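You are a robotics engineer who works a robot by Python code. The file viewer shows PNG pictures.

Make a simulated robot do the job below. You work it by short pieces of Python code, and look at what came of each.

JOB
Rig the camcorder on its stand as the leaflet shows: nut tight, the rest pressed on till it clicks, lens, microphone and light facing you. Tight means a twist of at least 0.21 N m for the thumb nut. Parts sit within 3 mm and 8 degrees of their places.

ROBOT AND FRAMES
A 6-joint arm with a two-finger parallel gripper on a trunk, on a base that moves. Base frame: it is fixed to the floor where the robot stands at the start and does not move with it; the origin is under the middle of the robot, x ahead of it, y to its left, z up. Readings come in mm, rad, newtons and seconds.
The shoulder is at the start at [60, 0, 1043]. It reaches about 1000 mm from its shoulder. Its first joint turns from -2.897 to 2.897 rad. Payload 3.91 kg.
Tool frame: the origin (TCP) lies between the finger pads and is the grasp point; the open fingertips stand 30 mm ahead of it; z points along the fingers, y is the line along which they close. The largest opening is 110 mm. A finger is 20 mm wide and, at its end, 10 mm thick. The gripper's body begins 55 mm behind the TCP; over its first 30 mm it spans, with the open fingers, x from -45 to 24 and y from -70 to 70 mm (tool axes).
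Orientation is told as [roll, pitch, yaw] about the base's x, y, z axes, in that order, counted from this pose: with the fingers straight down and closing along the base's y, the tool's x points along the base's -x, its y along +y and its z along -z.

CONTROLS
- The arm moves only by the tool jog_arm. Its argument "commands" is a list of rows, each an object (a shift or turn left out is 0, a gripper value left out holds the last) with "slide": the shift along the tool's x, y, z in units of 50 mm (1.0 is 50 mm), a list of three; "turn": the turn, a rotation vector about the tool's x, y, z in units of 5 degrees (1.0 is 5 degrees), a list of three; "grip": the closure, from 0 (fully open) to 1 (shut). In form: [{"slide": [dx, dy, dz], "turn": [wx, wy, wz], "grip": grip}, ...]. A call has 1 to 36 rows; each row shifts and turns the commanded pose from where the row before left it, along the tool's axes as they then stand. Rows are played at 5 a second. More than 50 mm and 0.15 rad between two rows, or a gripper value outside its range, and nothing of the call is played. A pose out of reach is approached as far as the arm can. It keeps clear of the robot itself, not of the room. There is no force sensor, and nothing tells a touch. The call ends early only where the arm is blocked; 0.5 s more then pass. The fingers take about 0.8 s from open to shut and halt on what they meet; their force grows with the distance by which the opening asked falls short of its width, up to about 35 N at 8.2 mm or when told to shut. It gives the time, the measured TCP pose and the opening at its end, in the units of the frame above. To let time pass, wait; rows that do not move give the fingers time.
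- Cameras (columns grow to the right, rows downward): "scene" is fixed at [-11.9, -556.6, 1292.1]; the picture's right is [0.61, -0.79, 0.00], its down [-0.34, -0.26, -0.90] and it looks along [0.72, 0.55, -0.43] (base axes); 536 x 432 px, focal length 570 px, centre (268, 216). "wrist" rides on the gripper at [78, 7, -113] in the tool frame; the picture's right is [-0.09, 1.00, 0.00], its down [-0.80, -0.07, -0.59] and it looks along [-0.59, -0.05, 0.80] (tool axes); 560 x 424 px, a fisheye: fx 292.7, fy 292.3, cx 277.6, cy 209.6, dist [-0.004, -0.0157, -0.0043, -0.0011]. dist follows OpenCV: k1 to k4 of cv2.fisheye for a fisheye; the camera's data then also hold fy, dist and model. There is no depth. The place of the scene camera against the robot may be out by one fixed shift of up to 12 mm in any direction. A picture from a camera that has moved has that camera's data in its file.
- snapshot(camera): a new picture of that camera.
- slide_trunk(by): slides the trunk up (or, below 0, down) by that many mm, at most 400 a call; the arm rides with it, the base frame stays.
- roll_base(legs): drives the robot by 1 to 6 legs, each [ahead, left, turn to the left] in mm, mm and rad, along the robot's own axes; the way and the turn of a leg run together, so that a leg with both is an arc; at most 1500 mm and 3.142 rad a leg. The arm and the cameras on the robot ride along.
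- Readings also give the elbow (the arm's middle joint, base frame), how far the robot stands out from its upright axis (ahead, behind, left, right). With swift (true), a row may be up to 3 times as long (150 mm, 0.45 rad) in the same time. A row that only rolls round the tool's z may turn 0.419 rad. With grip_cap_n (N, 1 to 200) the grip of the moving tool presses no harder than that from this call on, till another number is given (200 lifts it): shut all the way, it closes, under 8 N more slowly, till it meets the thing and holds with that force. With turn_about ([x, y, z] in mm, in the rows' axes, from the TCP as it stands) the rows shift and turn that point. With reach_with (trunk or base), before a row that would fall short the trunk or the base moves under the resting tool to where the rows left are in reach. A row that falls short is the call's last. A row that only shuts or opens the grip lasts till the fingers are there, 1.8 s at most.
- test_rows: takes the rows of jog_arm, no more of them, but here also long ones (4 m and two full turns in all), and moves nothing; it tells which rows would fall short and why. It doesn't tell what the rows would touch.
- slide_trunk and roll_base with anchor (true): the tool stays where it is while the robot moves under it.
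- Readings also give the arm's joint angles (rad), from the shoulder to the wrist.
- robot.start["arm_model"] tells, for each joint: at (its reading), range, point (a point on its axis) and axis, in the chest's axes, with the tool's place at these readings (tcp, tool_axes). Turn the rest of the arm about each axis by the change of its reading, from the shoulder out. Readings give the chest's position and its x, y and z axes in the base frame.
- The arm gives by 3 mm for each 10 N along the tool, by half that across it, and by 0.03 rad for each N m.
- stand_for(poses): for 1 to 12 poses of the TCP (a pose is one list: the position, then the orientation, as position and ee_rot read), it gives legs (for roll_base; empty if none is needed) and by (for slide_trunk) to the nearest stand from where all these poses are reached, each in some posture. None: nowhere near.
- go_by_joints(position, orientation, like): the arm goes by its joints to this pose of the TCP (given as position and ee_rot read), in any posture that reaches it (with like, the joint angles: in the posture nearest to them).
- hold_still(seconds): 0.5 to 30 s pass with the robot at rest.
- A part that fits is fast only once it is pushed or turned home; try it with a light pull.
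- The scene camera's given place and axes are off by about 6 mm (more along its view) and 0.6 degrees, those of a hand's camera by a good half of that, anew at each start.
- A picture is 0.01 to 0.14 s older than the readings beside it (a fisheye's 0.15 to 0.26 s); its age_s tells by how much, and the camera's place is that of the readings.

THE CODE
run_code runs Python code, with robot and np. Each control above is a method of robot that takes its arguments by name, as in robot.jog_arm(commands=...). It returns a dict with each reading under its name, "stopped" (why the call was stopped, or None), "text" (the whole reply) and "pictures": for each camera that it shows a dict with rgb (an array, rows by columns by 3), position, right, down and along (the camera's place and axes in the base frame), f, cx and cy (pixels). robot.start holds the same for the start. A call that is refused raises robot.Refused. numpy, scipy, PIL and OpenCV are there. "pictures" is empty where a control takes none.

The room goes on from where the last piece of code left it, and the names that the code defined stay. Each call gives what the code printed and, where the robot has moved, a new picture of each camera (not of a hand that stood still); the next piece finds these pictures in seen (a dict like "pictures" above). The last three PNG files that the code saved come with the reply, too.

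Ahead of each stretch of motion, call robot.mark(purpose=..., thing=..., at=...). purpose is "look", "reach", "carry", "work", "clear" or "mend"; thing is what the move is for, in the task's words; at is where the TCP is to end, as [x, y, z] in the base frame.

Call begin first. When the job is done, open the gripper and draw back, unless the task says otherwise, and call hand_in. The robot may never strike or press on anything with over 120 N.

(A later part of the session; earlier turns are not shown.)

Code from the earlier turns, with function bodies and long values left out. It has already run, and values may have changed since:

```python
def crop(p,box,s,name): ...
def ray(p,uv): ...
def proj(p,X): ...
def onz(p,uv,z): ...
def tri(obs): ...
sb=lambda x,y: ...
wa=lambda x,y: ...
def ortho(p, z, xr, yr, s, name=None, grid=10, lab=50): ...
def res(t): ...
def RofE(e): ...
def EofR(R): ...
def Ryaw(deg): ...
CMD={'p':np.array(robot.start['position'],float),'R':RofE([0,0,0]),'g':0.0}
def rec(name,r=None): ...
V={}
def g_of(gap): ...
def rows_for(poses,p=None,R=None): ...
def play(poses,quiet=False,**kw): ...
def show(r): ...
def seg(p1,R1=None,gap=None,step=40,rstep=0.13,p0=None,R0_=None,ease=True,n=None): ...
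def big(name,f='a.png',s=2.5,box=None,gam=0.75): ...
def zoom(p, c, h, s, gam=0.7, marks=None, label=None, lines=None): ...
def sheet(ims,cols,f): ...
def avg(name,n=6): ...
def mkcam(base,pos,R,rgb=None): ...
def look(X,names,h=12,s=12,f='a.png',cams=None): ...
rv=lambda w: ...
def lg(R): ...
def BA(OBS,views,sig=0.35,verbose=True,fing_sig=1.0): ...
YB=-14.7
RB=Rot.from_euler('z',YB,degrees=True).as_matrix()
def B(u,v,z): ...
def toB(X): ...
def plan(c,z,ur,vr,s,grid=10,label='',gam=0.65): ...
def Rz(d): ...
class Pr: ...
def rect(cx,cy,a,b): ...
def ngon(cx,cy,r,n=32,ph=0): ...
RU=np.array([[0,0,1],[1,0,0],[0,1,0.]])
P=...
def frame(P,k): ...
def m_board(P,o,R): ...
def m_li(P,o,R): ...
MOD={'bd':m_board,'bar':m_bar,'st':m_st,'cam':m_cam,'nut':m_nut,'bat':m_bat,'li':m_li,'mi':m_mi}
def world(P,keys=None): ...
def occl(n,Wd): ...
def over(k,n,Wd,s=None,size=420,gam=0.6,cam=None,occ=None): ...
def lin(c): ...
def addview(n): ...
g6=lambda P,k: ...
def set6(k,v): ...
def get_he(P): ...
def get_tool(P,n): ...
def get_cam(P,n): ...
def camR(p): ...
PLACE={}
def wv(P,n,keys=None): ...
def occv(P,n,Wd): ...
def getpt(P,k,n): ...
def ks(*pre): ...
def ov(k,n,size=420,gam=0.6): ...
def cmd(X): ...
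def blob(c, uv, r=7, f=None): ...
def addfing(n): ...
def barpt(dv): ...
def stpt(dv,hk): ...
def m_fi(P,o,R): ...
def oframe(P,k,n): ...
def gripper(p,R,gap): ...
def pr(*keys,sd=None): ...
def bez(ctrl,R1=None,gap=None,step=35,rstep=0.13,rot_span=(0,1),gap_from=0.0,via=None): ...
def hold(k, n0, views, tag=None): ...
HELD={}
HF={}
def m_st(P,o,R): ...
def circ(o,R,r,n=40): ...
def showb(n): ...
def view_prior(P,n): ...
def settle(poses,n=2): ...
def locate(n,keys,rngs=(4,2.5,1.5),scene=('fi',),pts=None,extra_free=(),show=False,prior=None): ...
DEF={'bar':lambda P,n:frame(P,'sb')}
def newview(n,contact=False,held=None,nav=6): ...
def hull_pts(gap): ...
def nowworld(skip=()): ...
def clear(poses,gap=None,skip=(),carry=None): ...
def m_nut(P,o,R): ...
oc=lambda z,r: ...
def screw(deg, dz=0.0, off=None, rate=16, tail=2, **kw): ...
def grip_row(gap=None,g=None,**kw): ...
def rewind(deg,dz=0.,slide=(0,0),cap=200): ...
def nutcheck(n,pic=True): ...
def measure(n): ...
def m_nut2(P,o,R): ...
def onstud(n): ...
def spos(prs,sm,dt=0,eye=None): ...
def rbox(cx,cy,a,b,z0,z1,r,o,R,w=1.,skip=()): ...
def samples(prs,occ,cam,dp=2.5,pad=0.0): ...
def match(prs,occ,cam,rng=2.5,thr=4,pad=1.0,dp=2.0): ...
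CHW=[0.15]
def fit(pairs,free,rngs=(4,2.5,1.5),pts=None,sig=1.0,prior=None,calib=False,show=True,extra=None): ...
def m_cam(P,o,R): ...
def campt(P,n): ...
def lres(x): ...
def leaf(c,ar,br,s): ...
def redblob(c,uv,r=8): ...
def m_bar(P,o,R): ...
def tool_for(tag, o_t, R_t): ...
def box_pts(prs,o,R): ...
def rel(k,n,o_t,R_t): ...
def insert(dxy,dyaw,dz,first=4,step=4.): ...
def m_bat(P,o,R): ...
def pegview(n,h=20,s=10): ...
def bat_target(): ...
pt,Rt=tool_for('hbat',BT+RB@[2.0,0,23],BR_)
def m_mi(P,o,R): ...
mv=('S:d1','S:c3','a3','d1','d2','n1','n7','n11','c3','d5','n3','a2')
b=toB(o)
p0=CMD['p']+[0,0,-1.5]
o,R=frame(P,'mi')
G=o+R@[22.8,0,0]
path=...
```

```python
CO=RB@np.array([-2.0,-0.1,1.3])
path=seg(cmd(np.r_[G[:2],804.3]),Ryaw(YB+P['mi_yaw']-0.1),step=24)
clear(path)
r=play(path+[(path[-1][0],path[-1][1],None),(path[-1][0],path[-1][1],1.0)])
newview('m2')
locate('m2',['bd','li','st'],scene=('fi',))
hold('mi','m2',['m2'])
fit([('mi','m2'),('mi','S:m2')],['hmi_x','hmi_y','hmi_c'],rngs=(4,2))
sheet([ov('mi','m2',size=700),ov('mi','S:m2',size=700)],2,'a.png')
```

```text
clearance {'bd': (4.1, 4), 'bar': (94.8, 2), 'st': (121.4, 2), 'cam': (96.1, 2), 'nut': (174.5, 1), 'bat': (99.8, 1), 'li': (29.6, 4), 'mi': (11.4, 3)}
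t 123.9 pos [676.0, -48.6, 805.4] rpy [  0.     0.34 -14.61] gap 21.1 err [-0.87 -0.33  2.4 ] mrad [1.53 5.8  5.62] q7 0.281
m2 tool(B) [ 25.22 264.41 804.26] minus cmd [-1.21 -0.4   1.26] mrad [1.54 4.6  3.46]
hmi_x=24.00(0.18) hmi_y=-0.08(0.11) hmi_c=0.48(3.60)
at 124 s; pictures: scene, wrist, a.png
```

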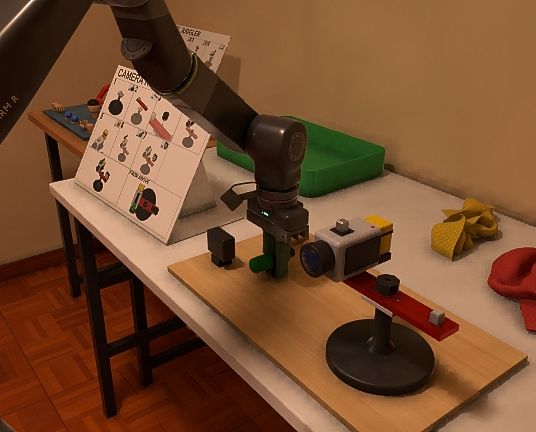

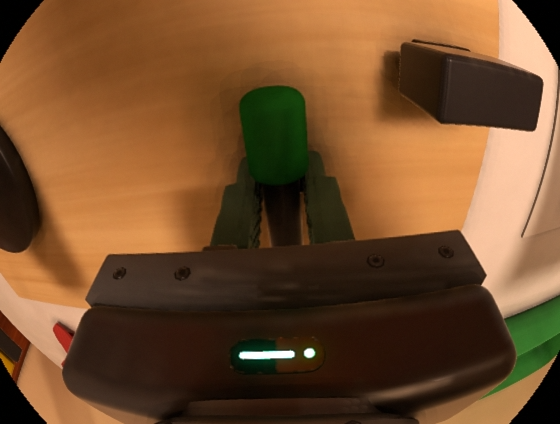

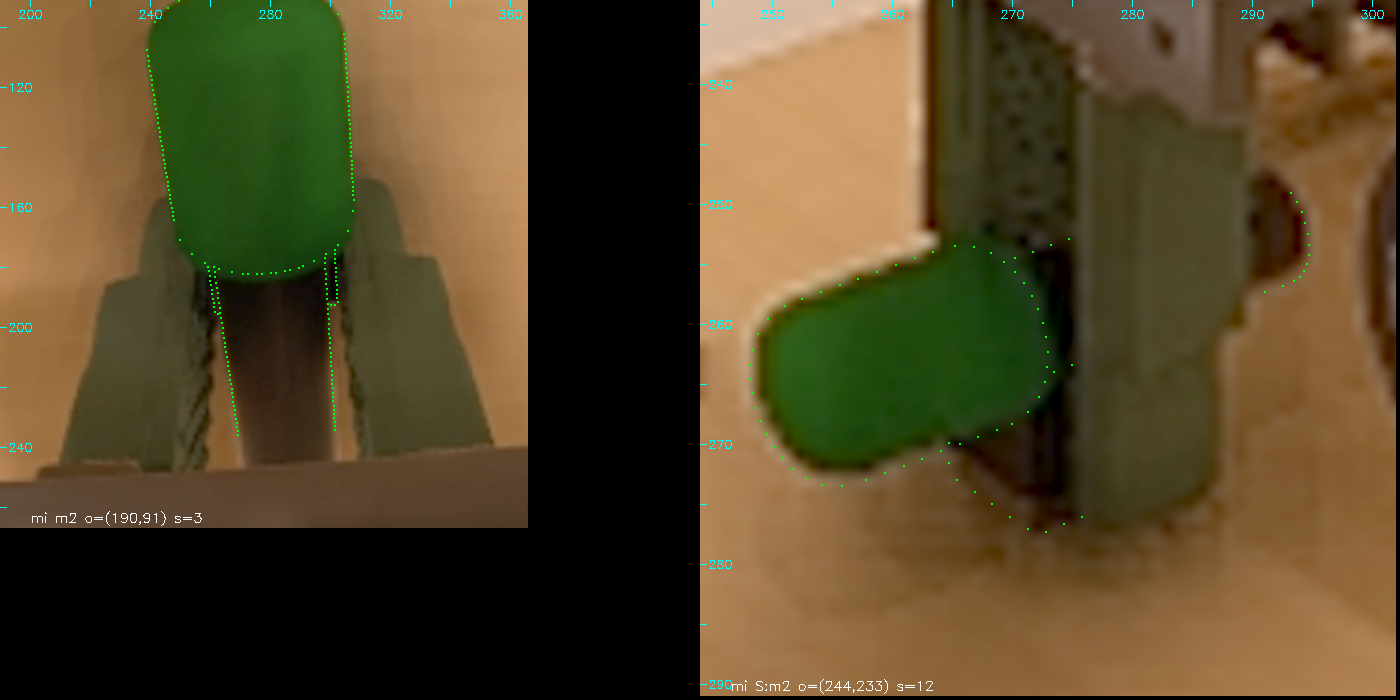

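```python
P['hmi_x']=23.65;P['hmi_c']=0.
def mic_target():
    o,R=frame(P,'sc2');return o+R@[P['sh_u']-P['mb_u'],0,1.6+30.55],R
MT,MR=mic_target()
pt,Rt=tool_for('hmi',MT+[0,0,22],MR)
robot.mark(purpose='carry',thing='microphone',at=(pt-[0,0,22]).tolist())
CO=RB@np.array([-0.9,-1.0,1.4])
p0=CMD['p']
path=bez([p0+[0,0,170],cmd(pt+RB@[10,100,60]),cmd(pt+RB@[0,0,45]),cmd(pt)],R1=Rt,step=44)
cp=np.array([[x,y,z] for x in (-5,5,15) for y in (-10,0,10) for z in (34,)]+[[x,y,17] for x in (-36,20,35,51) for y in (-13,0,13)])
clear(path,gap=21,skip=('mi',),carry=cp)
r=play(settle(path))
newview('m3',held={'mi':'hmi'})
locate('m3',['bd','st','bar','nut','cam','bat'],scene=('fi',),show=True)
rel('mi','m3',*mic_target())
sheet([ov('cam','m3',size=800),ov('mi','S:m3',size=800),ov('mi','m3',size=800),ov('cam','S:m3',size=800)],2,'b.png')
```

```text
clearance {'bd': (5.7, 1), 'bar': (73.0, 11), 'st': (75.9, 11), 'cam': (9.4, 11), 'nut': (67.3, 11), 'bat': (42.0, 11), 'li': (35.0, 2)}
t 126.8 pos [598.0, -222.9, 999.4] rpy [  0.     0.34 -14.61] gap 21.1 err [ 0.67 -1.17  1.24] mrad [1.52 5.8  3.41] q7 -0.024
vm3_x=-0.72(0.17) vm3_y=0.12(0.14) vm3_z=0.61(0.20) vm3_a=1.16(0.75) vm3_b=-0.57(0.98) vm3_c=-2.06(0.87)
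m3 tool(B) [  -6.26   75.81 1000.01] minus cmd [ 0.21 -1.04  1.85] mrad [1.27 5.74 1.35]
mi minus target (B): pos [ 1.09 -0.06 22.58] deg [-0.01  0.07  0.08]
at 127 s; pictures: scene, wrist, b.png
```

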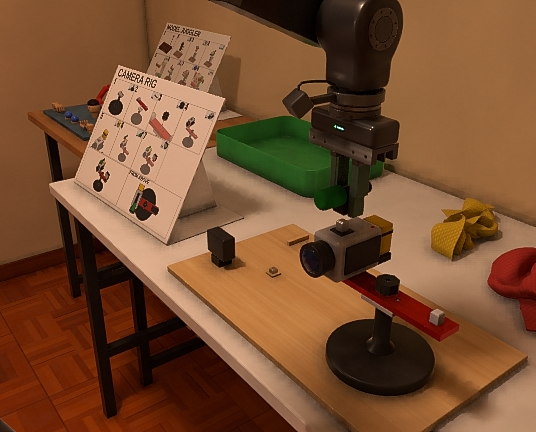

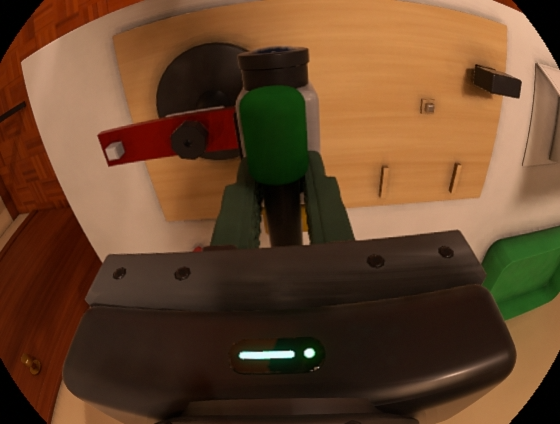

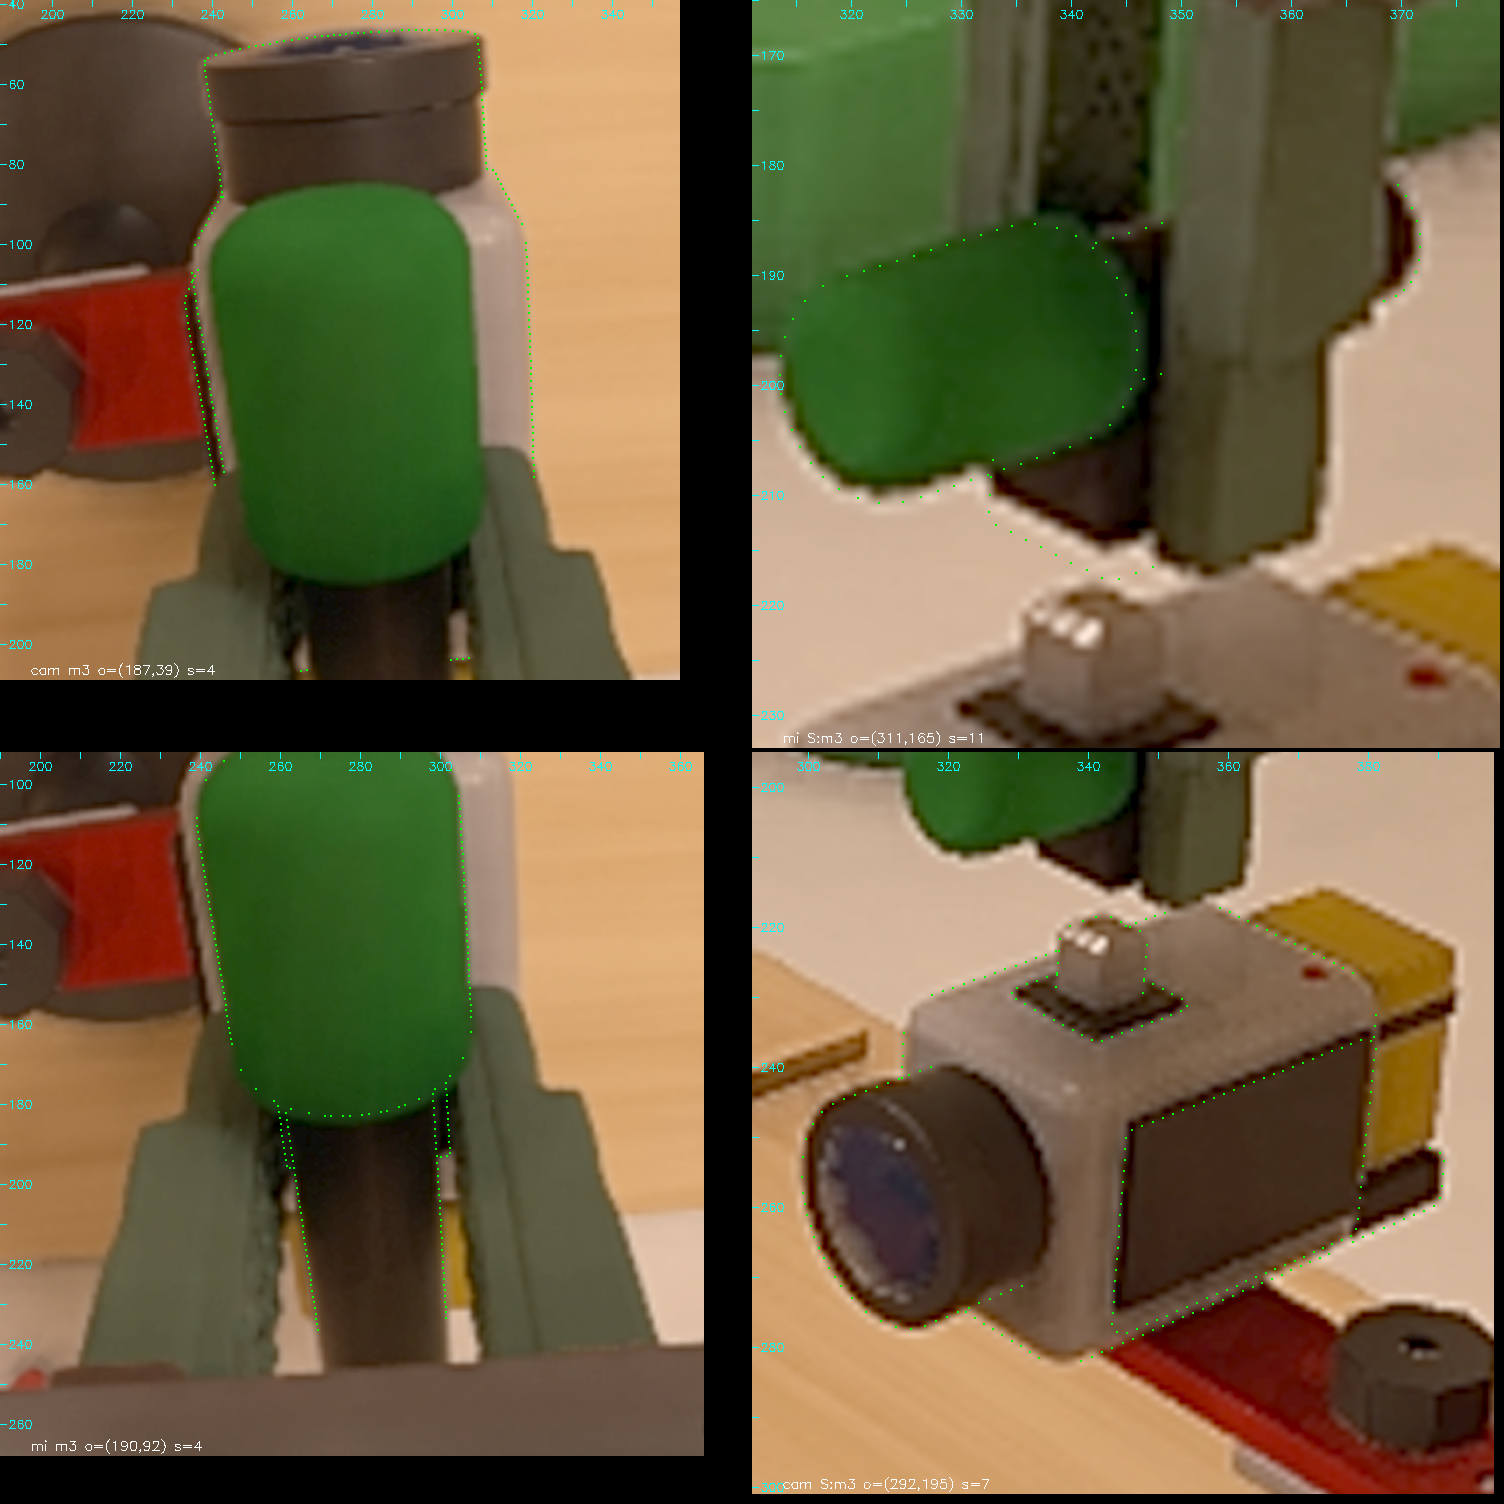

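```python
P.update(ho_u=20.3,ho_v=264.8,ho_yaw=0.,ho_a=18.,ho_z1=775.,hp_a=11.,hp_z=783.)
def m_ho(P,o,R): return [Pr(rect(0,0,P['ho_a'],P['ho_a']),P['zb'],P['ho_z1'],o,R),Pr(rect(0,0,P['hp_a'],P['hp_a']),P['ho_z1'],P['hp_z'],o,R)]
cs=get_cam(P,'S:m3');cw=get_cam(P,'m3');X=B(20.3,264.8,777)
def wire(c,prs): return [proj(c,q.V[[i,j]]) for q in prs for i,j in q.edges(np.array(c['position']))]
prs=m_ho(P,*frame(P,'ho'))
sheet([zoom(cs,proj(cs,X),13,18),zoom(cs,proj(cs,X),13,18,lines=wire(cs,prs)),zoom(cw,proj(cw,X),13,18),zoom(cw,proj(cw,X),13,18,lines=wire(cw,prs))],2,'a.png')
P.update(mb_h=17.5)
fit([('mi','S:m3')],['mb_h'],rngs=(2,1.5))
p,R=get_tool(P,'m3');o,Rm=oframe(P,'mi','m3');print('foot bottom',o[2]+P['mb_z']-P['mb_h'],'tips',p[2]-30)
L=wire(cs,wv(P,'S:m3')['mi'][2:])+wire(cs,wv(P,'S:m3')['fi'])+wire(cs,wv(P,'S:m3')['cam'][1:3])
sheet([zoom(cs,(347,216),22,18,gam=.5),zoom(cs,(347,216),22,18,lines=L,gam=.5)],2,'b.png')
```

```text
mb_h=17.08(0.43)
foot bottom 971.4055541919561 tips 970.0091875599473
at 127 s; pictures: a.png, b.png
```

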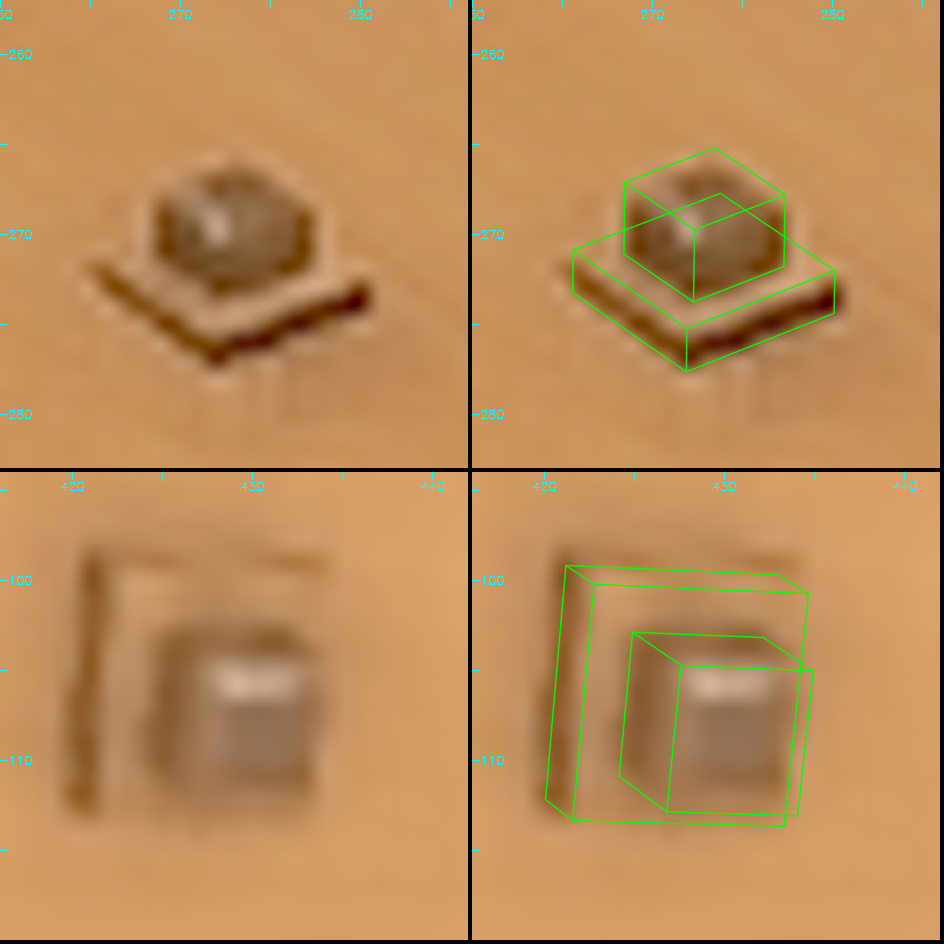

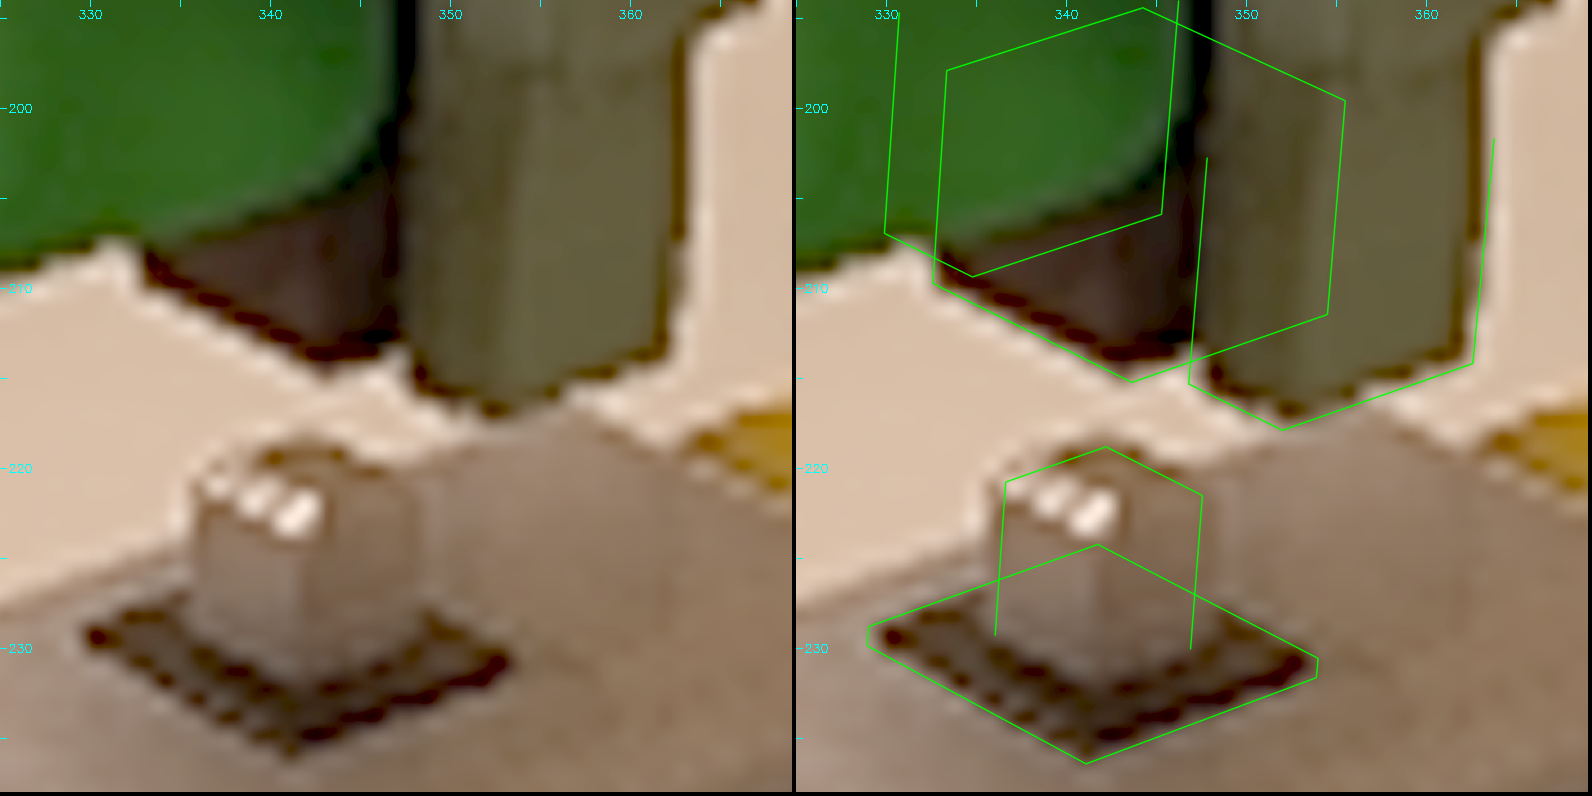

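```python
MOD['ho']=m_ho;P.update(ho_a=20.,ho_z1=773.,hp_z=781.)
def m_ho(P,o,R): return [Pr(rect(0,0,P['ho_a'],P['ho_a']),P['zb'],P['ho_z1'],o,R,w=0.),Pr(rect(0,0,P['hp_a'],P['hp_a']),P['ho_z1'],P['hp_z'],o,R,skip=('sil',))]
MOD['ho']=m_ho
fit([('ho','m3'),('ho','S:m3')],['ho_u','ho_v','hp_a','hp_z'],rngs=(1.5,1.2))
del MOD['ho']
P['mb_u']=0.6*18.66+0.4*(P['ho_u']-P['mi_u']);print(P['mb_u'])
def mic_target():
    o,R=frame(P,'sc2');return o+R@[P['sh_u']-P['mb_u'],0,1.6-P['mb_z']+P['mb_h']],R
d,w=rel('mi','m3',*mic_target())
e=(d+np.cross(w,[18,0,-25]))@RB;print(e)
insert([-e[0],-e[1]],-np.degrees(w[2]),e[2]-6.5,first=7,step=5)
newview('m4',contact=True,held={'mi':'hmi'})
locate('m4',['bd','st','bar','nut','cam','bat'],scene=('fi',))
rel('mi','m4',*mic_target())
sheet([ov('mi','m4',size=700),ov('mi','S:m4',size=700)],2,'b.png')
```

```text
ho_u=20.28(0.58) ho_v=265.14(0.59) hp_a=10.70(0.81) hp_z=780.92(1.20)
18.65395966966645
mi minus target (B): pos [ 1.09 -0.06 28.01] deg [-0.01  0.07  0.08]
[ 1.05 -0.05 27.99]
t 128.2 pos [597.1, -222.6, 979.0] rpy [  0.06   0.11 -14.67] gap 21.1 err [ 0.77 -1.18  2.33] mrad [1.48 1.68 3.76] q7 -0.026
m4 tool(B) [ -7.42  75.5  978.46] minus cmd [ 0.11 -1.38  1.79] mrad [2.19 2.51 2.47]
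mi minus target (B): pos [-0.06 -0.36  6.38] deg [ 0.04 -0.12  0.06]
at 128 s; pictures: scene, wrist, b.png
```

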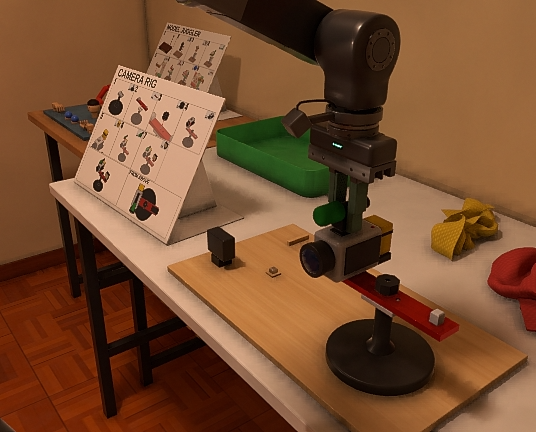

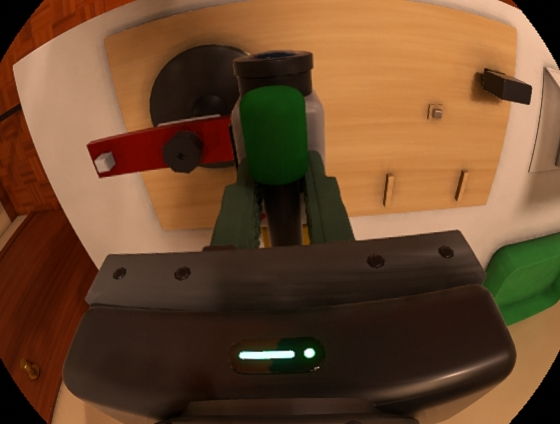

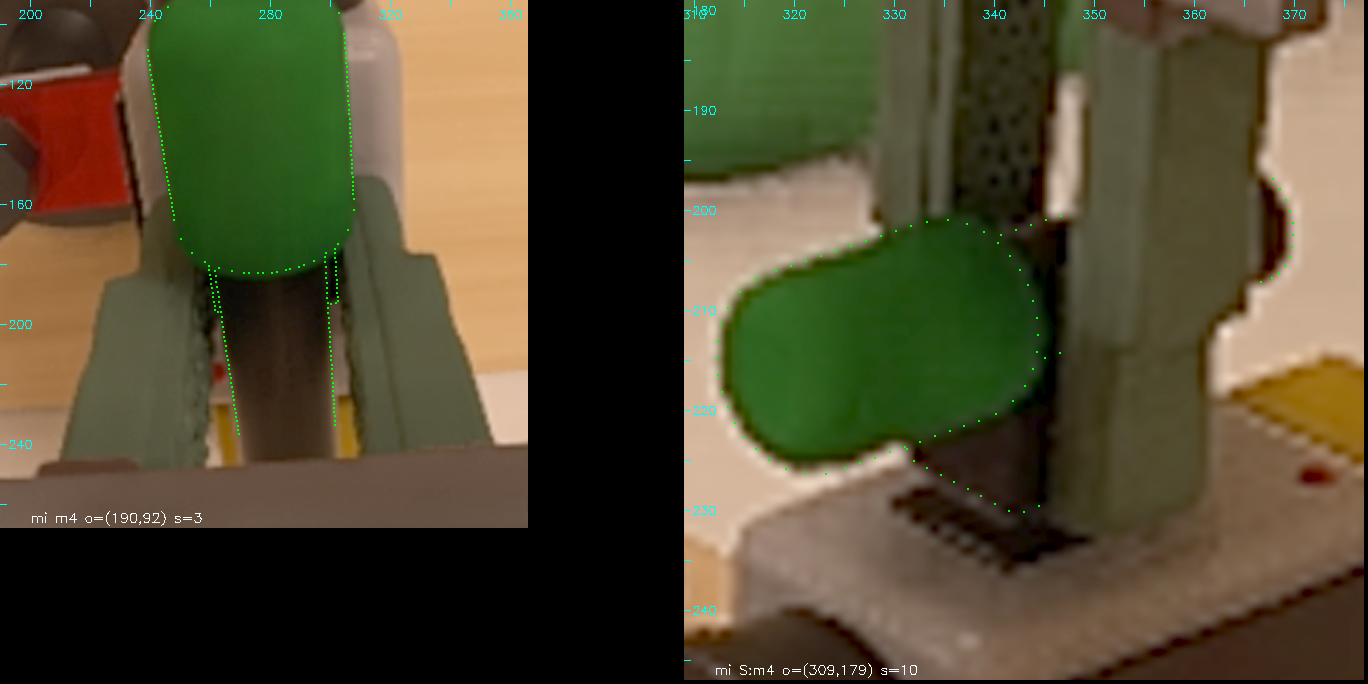

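```python
p1=CMD['p']+RB@[0,0.25,-4.0];R_=CMD['R'];p2=p1+[0,0,4.5]
r=play([(CMD['p']+RB@[0,0.25,-2.0],R_,None),(p1,R_,None),(p1,R_,None),(p1,R_,g_of(28)),(p2,R_,None),(p2,R_,None),(p2,R_,1.0)])
newview('m5',contact=True,held={'mi':'hmi'})
locate('m5',['bd','st','bar','nut','cam','bat'],scene=('fi',))
# in-hand height from the scene picture, against the same fit on the view before
def micz(n,z0):
    t='hm'+n;HELD[t]=HELD['hmi'];set6(t,g6(P,'hmi'));P[t+'_z']=z0
    def f(P,m):
        p,Rt=get_tool(P,m);d=g6(P,t);return p+Rt@d[:3],Rt@rv(d[3:]/1000)@HELD[t]
    PLACE['mi',n]=f;HF[t]=f
    fit([('mi',n),('mi','S:'+n)],[t+'_z',t+'_x'],rngs=(4,2.5,1.5));rel('mi',n,*mic_target());return t
micz('m4',P['hmi_z']);micz('m5',P['hmi_z']+5)
sheet([ov('mi','m5',size=700),ov('mi','S:m5',size=700)],2,'b.png')
```

```text
t 130.6 pos [596.9, -221.9, 978.5] rpy [  0.06   0.11 -14.67] gap 21.1 err [ 0.51 -0.72  1.33] mrad [1.48 1.68 3.76] q7 -0.024
m5 tool(B) [ -8.43  76.09 978.41] minus cmd [-0.9  -1.05  1.24] mrad [2.72 2.49 2.04]
hmm4_z=3.58(0.31) hmm4_x=24.04(0.24)
mi minus target (B): pos [-0.45 -0.36  6.42] deg [ 0.04 -0.12  0.06]
hmm5_z=7.00(0.30) hmm5_x=23.11(0.24)
mi minus target (B): pos [-0.53  0.25  2.95] deg [ 0.07 -0.12  0.04]
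at 131 s; pictures: scene, wrist, b.png
```

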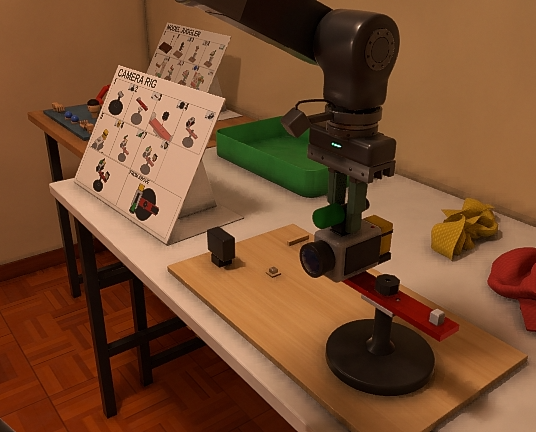

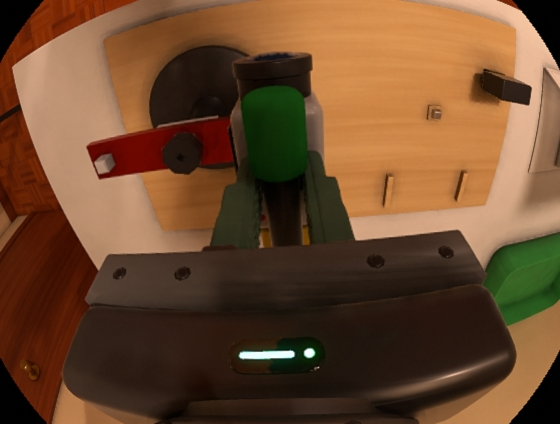

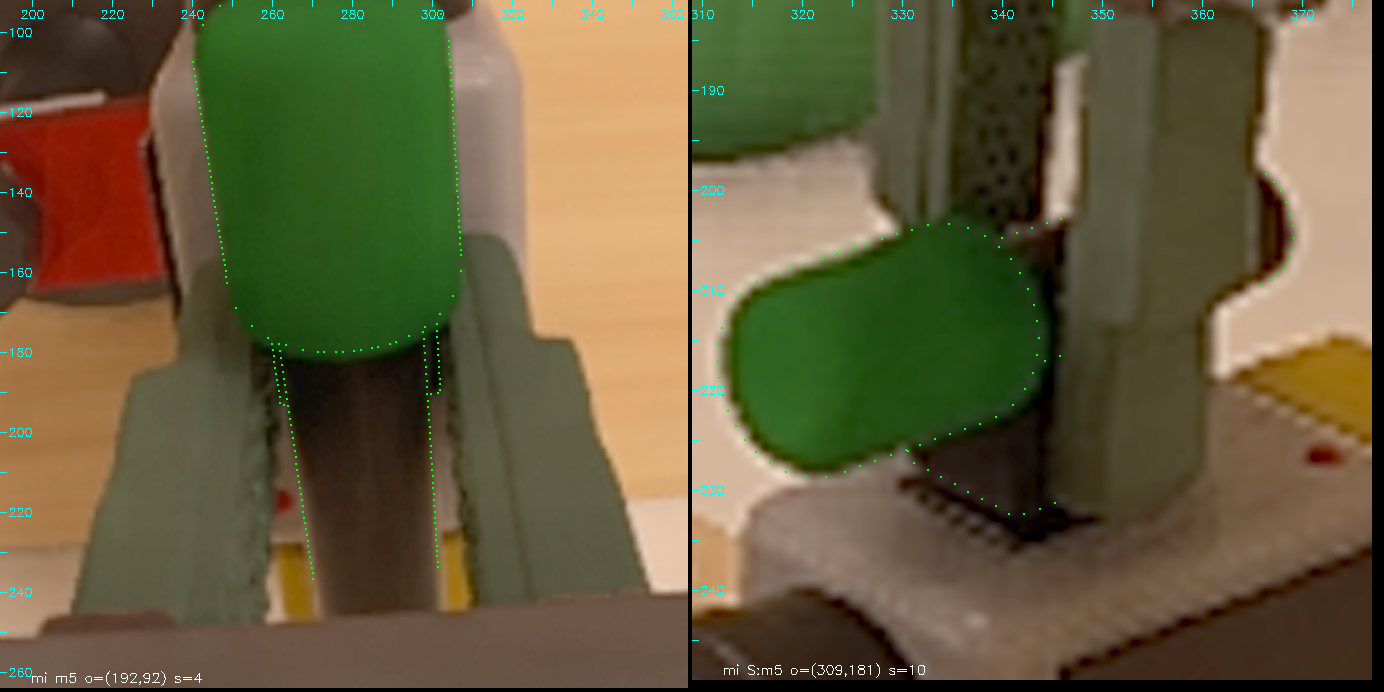

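```python
robot.mark(purpose='work',thing='microphone',at=(get_tool(P,'m5')[0]-[0,0,3]).tolist())
set6('hmi',g6(P,'hmm5'))
r=play(settle(seg(CMD['p']+[0,0,-10],step=3.4,ease=False)))
newview('m6',contact=True,held={'mi':'hmi'})
locate('m6',['bd','st','bar','nut','cam','bat'],scene=('fi',))
micz('m6',7.0)
sheet([ov('mi','m6',size=700),ov('mi','S:m6',size=700)],2,'b.png')
```

```text
t 131.7 pos [595.5, -222.7, 976.8] rpy [  0.     0.34 -14.67] gap 21.1 err [-0.89 -1.52  9.63] mrad [1.53 5.8  3.76] q7 -0.024
m6 tool(B) [ -8.21  75.9  977.07] minus cmd [-0.68 -1.24  9.9 ] mrad [1.58 5.93 2.72]
hmm6_z=6.97(0.32) hmm6_x=23.17(0.23)
mi minus target (B): pos [-0.4   0.03  1.72] deg [0.   0.08 0.08]
at 132 s; pictures: scene, wrist, b.png
```

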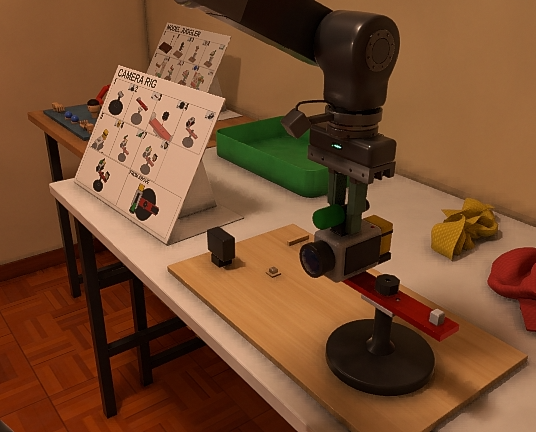

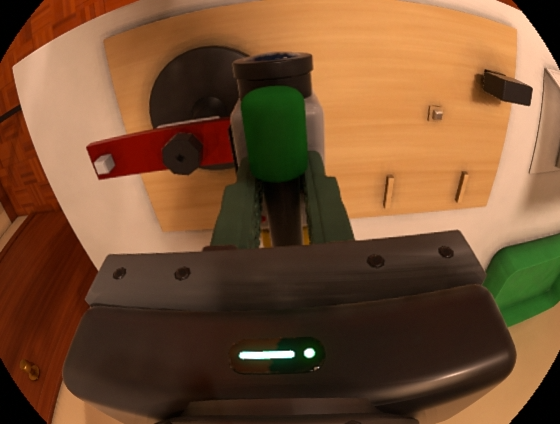

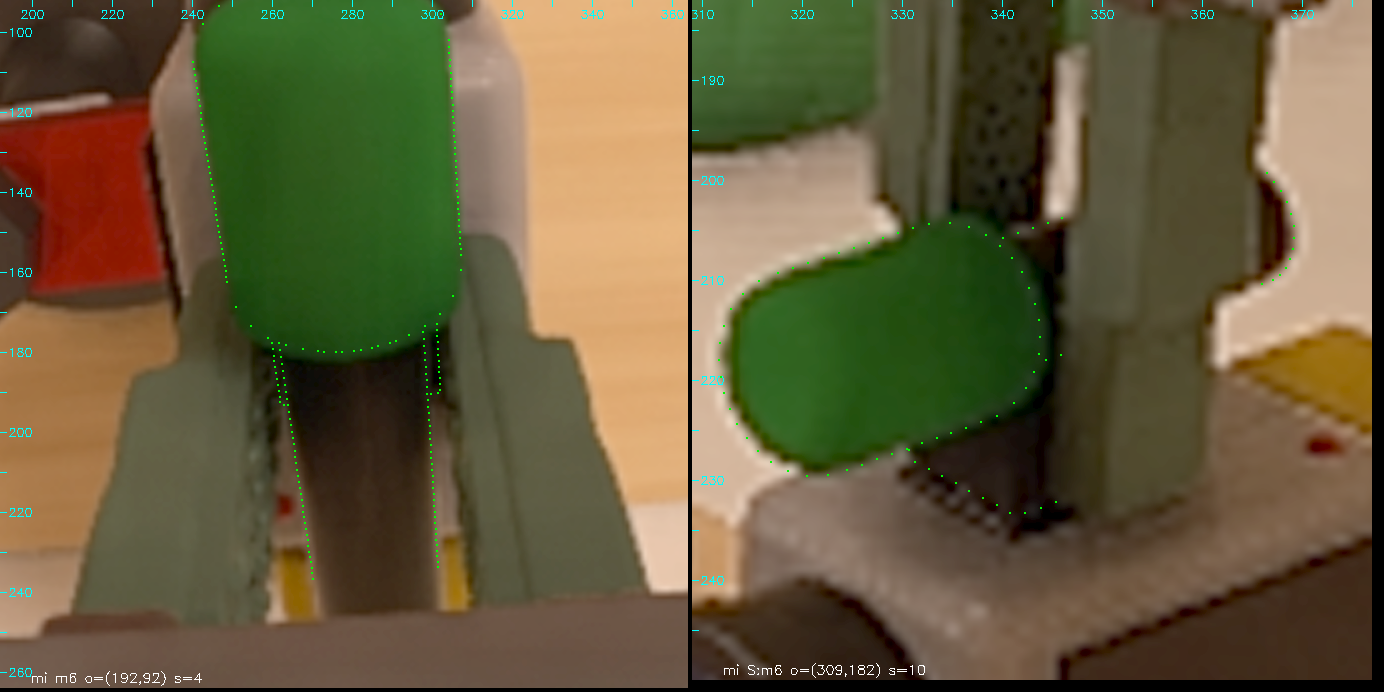

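```python
r=play(settle(seg(CMD['p']+[0,0,8.4+1.6],n=3,ease=False)))
newview('m7',contact=True,held={'mi':'hmi'})
locate('m7',['bd','st','bar','nut','cam','bat'],scene=('fi',))
micz('m7',7.0)
sheet([zoom(V[n]['S'],(342,222),22,12,gam=.45,label=n) for n in ('m5','m6','m7')],3,'b.png')
```

```text
t 133.3 pos [595.7, -222.8, 976.9] rpy [  0.     0.52 -14.73] gap 21.1 err [-0.69 -1.62 -0.27] mrad [2.3  8.7  2.76] q7 -0.024
m7 tool(B) [ -8.03  75.89 977.09] minus cmd [-0.5  -1.24 -0.08] mrad [1.19 9.46 2.17]
hmm7_z=6.99(0.32) hmm7_x=23.08(0.24)
mi minus target (B): pos [-0.16  0.04  1.81] deg [-0.02  0.28  0.05]
at 133 s; pictures: scene, wrist, b.png
```

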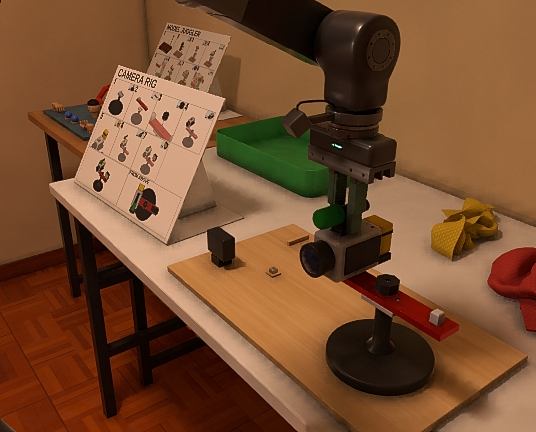

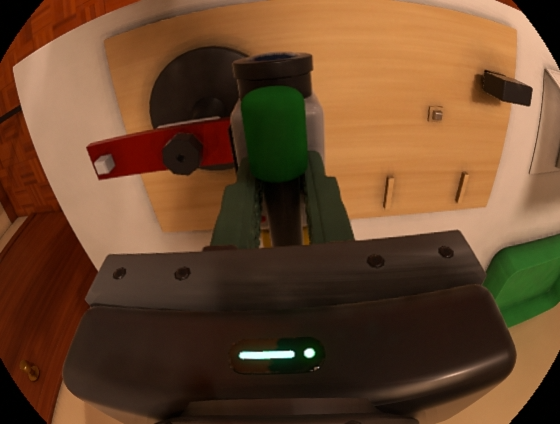

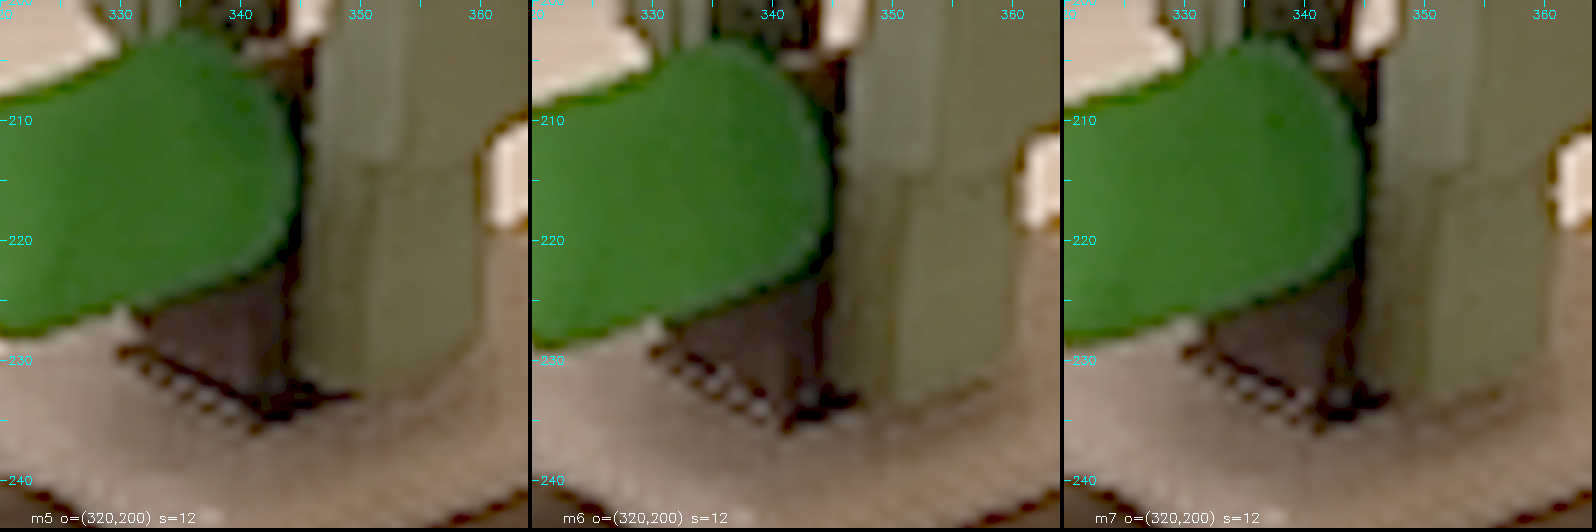

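```python
o,R=oframe(P,'mi','m7');b=toB(o)
P.update(smi_u=b[0],smi_v=b[1],smi_z=b[2],smi_yaw=np.degrees(lg(RB.T@R)[2]))
DEF['mi']=lambda P,n:frame(P,'smi')
P.update(li_r=1.5,lf_r=0.8)
def m_li(P,o,R): return [rbox(0,0,P['li_a'],P['li_b'],-P['li_h'],0,P['li_r'],o,R),rbox(P['lf_u'],0,P['lf_a'],P['lf_b'],-P['li_h']-P['lf_h'],-P['li_h']+1,P['lf_r'],o,R,skip=('top',))]
MOD['li']=m_li
lv=('S','S:m3','a1','a2','c1','c2','m1','m2','m3','c3','d3','n6')
fit([('li',n) for n in lv],[k for k in ks('li','lf') if k!='lf_r'],rngs=(2,1.5))
sheet([ov('li',n,size=420,gam=.5) for n in lv],4,'c.png')
robot.mark(purpose='clear',thing='microphone',at=B(-8,76,1030).tolist())
p0=CMD['p']+[0,0,-1.5]
r=play([(p0,CMD['R'],None),(p0,CMD['R'],g_of(40))])
CO=RB@np.array([-1.4,0.1,1.3])
o,R=frame(P,'li')
path=bez([p0+RB@[0,0,100],p0+RB@[0,15,85],cmd(np.r_[o[:2],1050]),cmd(np.r_[o[:2],885])],R1=Ryaw(YB+P['li_yaw']),gap=74,step=44,rot_span=(0.35,0.9),gap_from=0.4)
clear(path);print(len(path),[toB(q[0]).round().tolist() for q in path])
robot.mark(purpose='reach',thing='light',at=np.r_[o[:2],823.5].tolist())
r=play(settle(path))
newview('l1')
locate('l1',['bd','li'],scene=('fi',))
sheet([ov('li','l1',size=700),ov('mi','S:l1',size=700,gam=.5),zoom(V['l1']['S'],(342,222),29,12,gam=.45)],3,'b.png')
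```

```text
li_u=-31.30(0.06) li_v=350.01(0.12) li_z=830.93(0.24) li_yaw=-1.08(0.15) li_a=25.47(0.17) li_b=55.15(0.32) li_h=42.59(0.50) lf_a=25.50(0.53) lf_b=27.28(0.58) lf_h=16.96(0.46) lf_u=-0.72(0.27) li_r=2.73(0.51)
t 134.9 pos [596.8, -223.1, 977.3] rpy [  0.06   0.17 -14.78] gap 40.0 err [ 0.41 -1.92  1.63] mrad [1.73 2.64 1.76] q7 -0.024
clearance {'bd': (84.8, 13), 'bar': (59.5, 1), 'st': (62.4, 1), 'cam': (8.7, 1), 'nut': (53.8, 1), 'bat': (41.9, 1), 'li': (26.8, 13), 'mi': (7.8, 2)}
13 [[-8.0, 77.0, 991.0], [-8.0, 80.0, 1014.0], [-9.0, 95.0, 1039.0], [-11.0, 128.0, 1048.0], [-14.0, 167.0, 1045.0], [-18.0, 206.0, 1036.0], [-21.0, 245.0, 1021.0], [-24.0, 280.0, 1001.0], [-26.0, 310.0, 977.0], [-28.0, 332.0, 949.0], [-29.0, 344.0, 922.0], [-30.0, 349.0, 899.0], [-30.0, 350.0, 884.0]]
t 138.6 pos [642.5, 47.2, 887.3] rpy [ -0.06  -0.06 -15.64] gap 74.1 err [-1.47 -1.14  3.6 ] mrad [-1.23 -0.69  2.42] q7 0.468
l1 tool(B) [-31.83 348.91 885.49] minus cmd [-1.93 -1.    1.79] mrad [0.45 1.11 0.04]
at 139 s; pictures: scene, wrist, c.png
```

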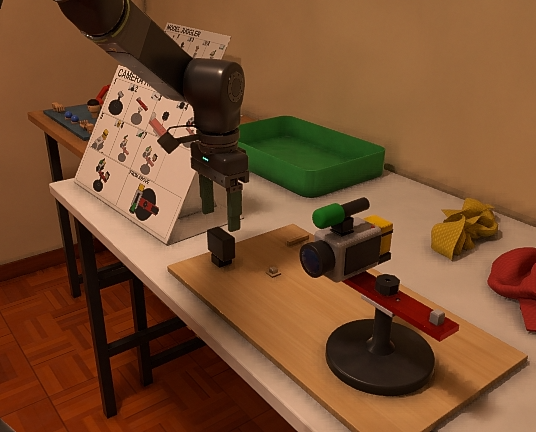

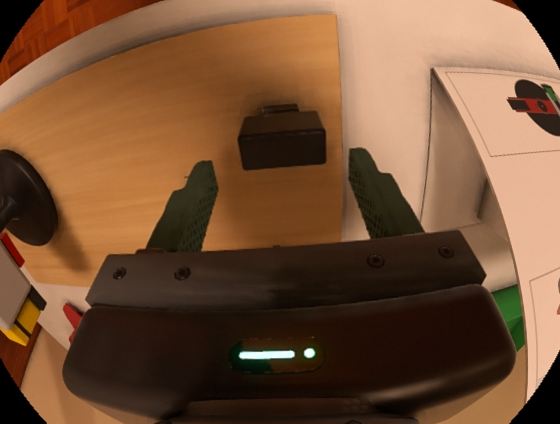

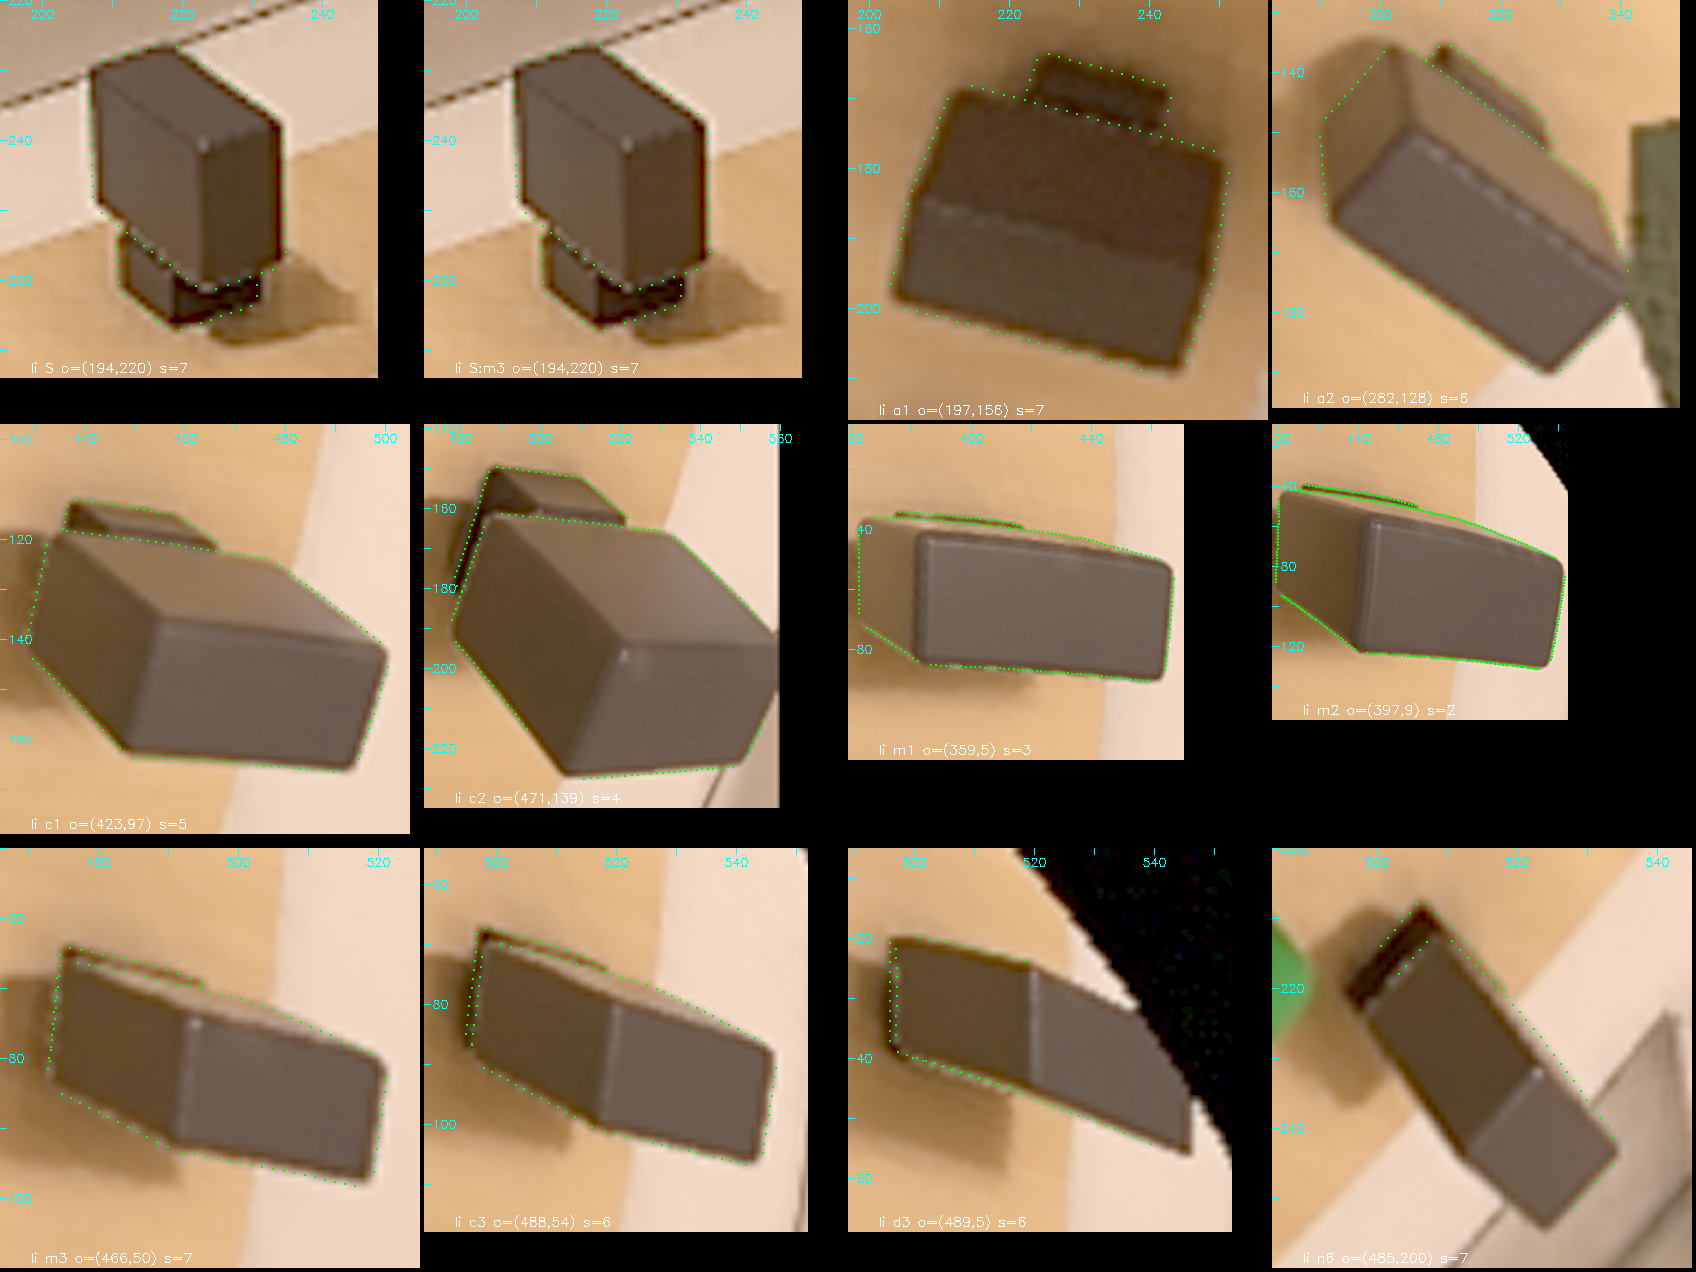

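```python
P.update(li_u=-31.9,li_a=24.,li_b=54.,li_r=2.,lf_u=0.,lf_a=26.,lf_b=26.,pn_t=1.,pn_b=48.,pn_z0=-38.,pn_z1=-4.,li_z=830.4,li_h=42.)
def m_li(P,o,R): return [rbox(0,0,P['li_a'],P['li_b'],-P['li_h'],0,P['li_r'],o,R),rbox(P['lf_u'],0,P['lf_a'],P['lf_b'],-P['li_h']-P['lf_h'],-P['li_h']+1,P['lf_r'],o,R,skip=('top',)),
   Pr(rect(P['li_a']/2+P['pn_t']/2,0,P['pn_t'],P['pn_b']),P['pn_z0'],P['pn_z1'],o,R,skip=('sil',),w=0.)]
MOD['li']=m_li
lv2=('S','S:m3','a1','a2','c1','c2','l1','d1','d2','n3','n7','n11')
fit([('li',n) for n in lv2]+[('bd','l1'),('fi','S:l1')],[k for k in ks('li','lf','vl1') if k!='lf_r'],rngs=(2,1.5))
sheet([ov('li',n,size=560,gam=.5) for n in ('l1','d1','d2')]+[ov('mi','S:l1',size=560,gam=.5),zoom(V['l1']['S'],(342,222),23,12,gam=.45),zoom(V['l1']['W'],(532,106),28,10)],3,'d.png')
p,R=get_tool(P,'l1');print((p-V['l1']['cp'])@RB)
```

```text
li_u=-31.12(0.09) li_v=350.05(0.12) li_z=830.92(0.32) li_yaw=-0.76(0.22) li_a=25.56(0.45) li_b=55.38(0.34) li_h=43.08(0.59) lf_a=27.27(0.55) lf_b=27.06(0.55) lf_h=16.75(0.48) lf_u=0.01(0.28) li_r=3.24(0.84) vl1_x=-0.60(0.18) vl1_y=0.71(0.15) vl1_z=-1.83(0.27) vl1_a=1.95(0.99) vl1_b=1.71(1.16) vl1_c=-2.32(1.07)
[-1.9  -0.94  1.77]
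at 139 s; pictures: d.png
```

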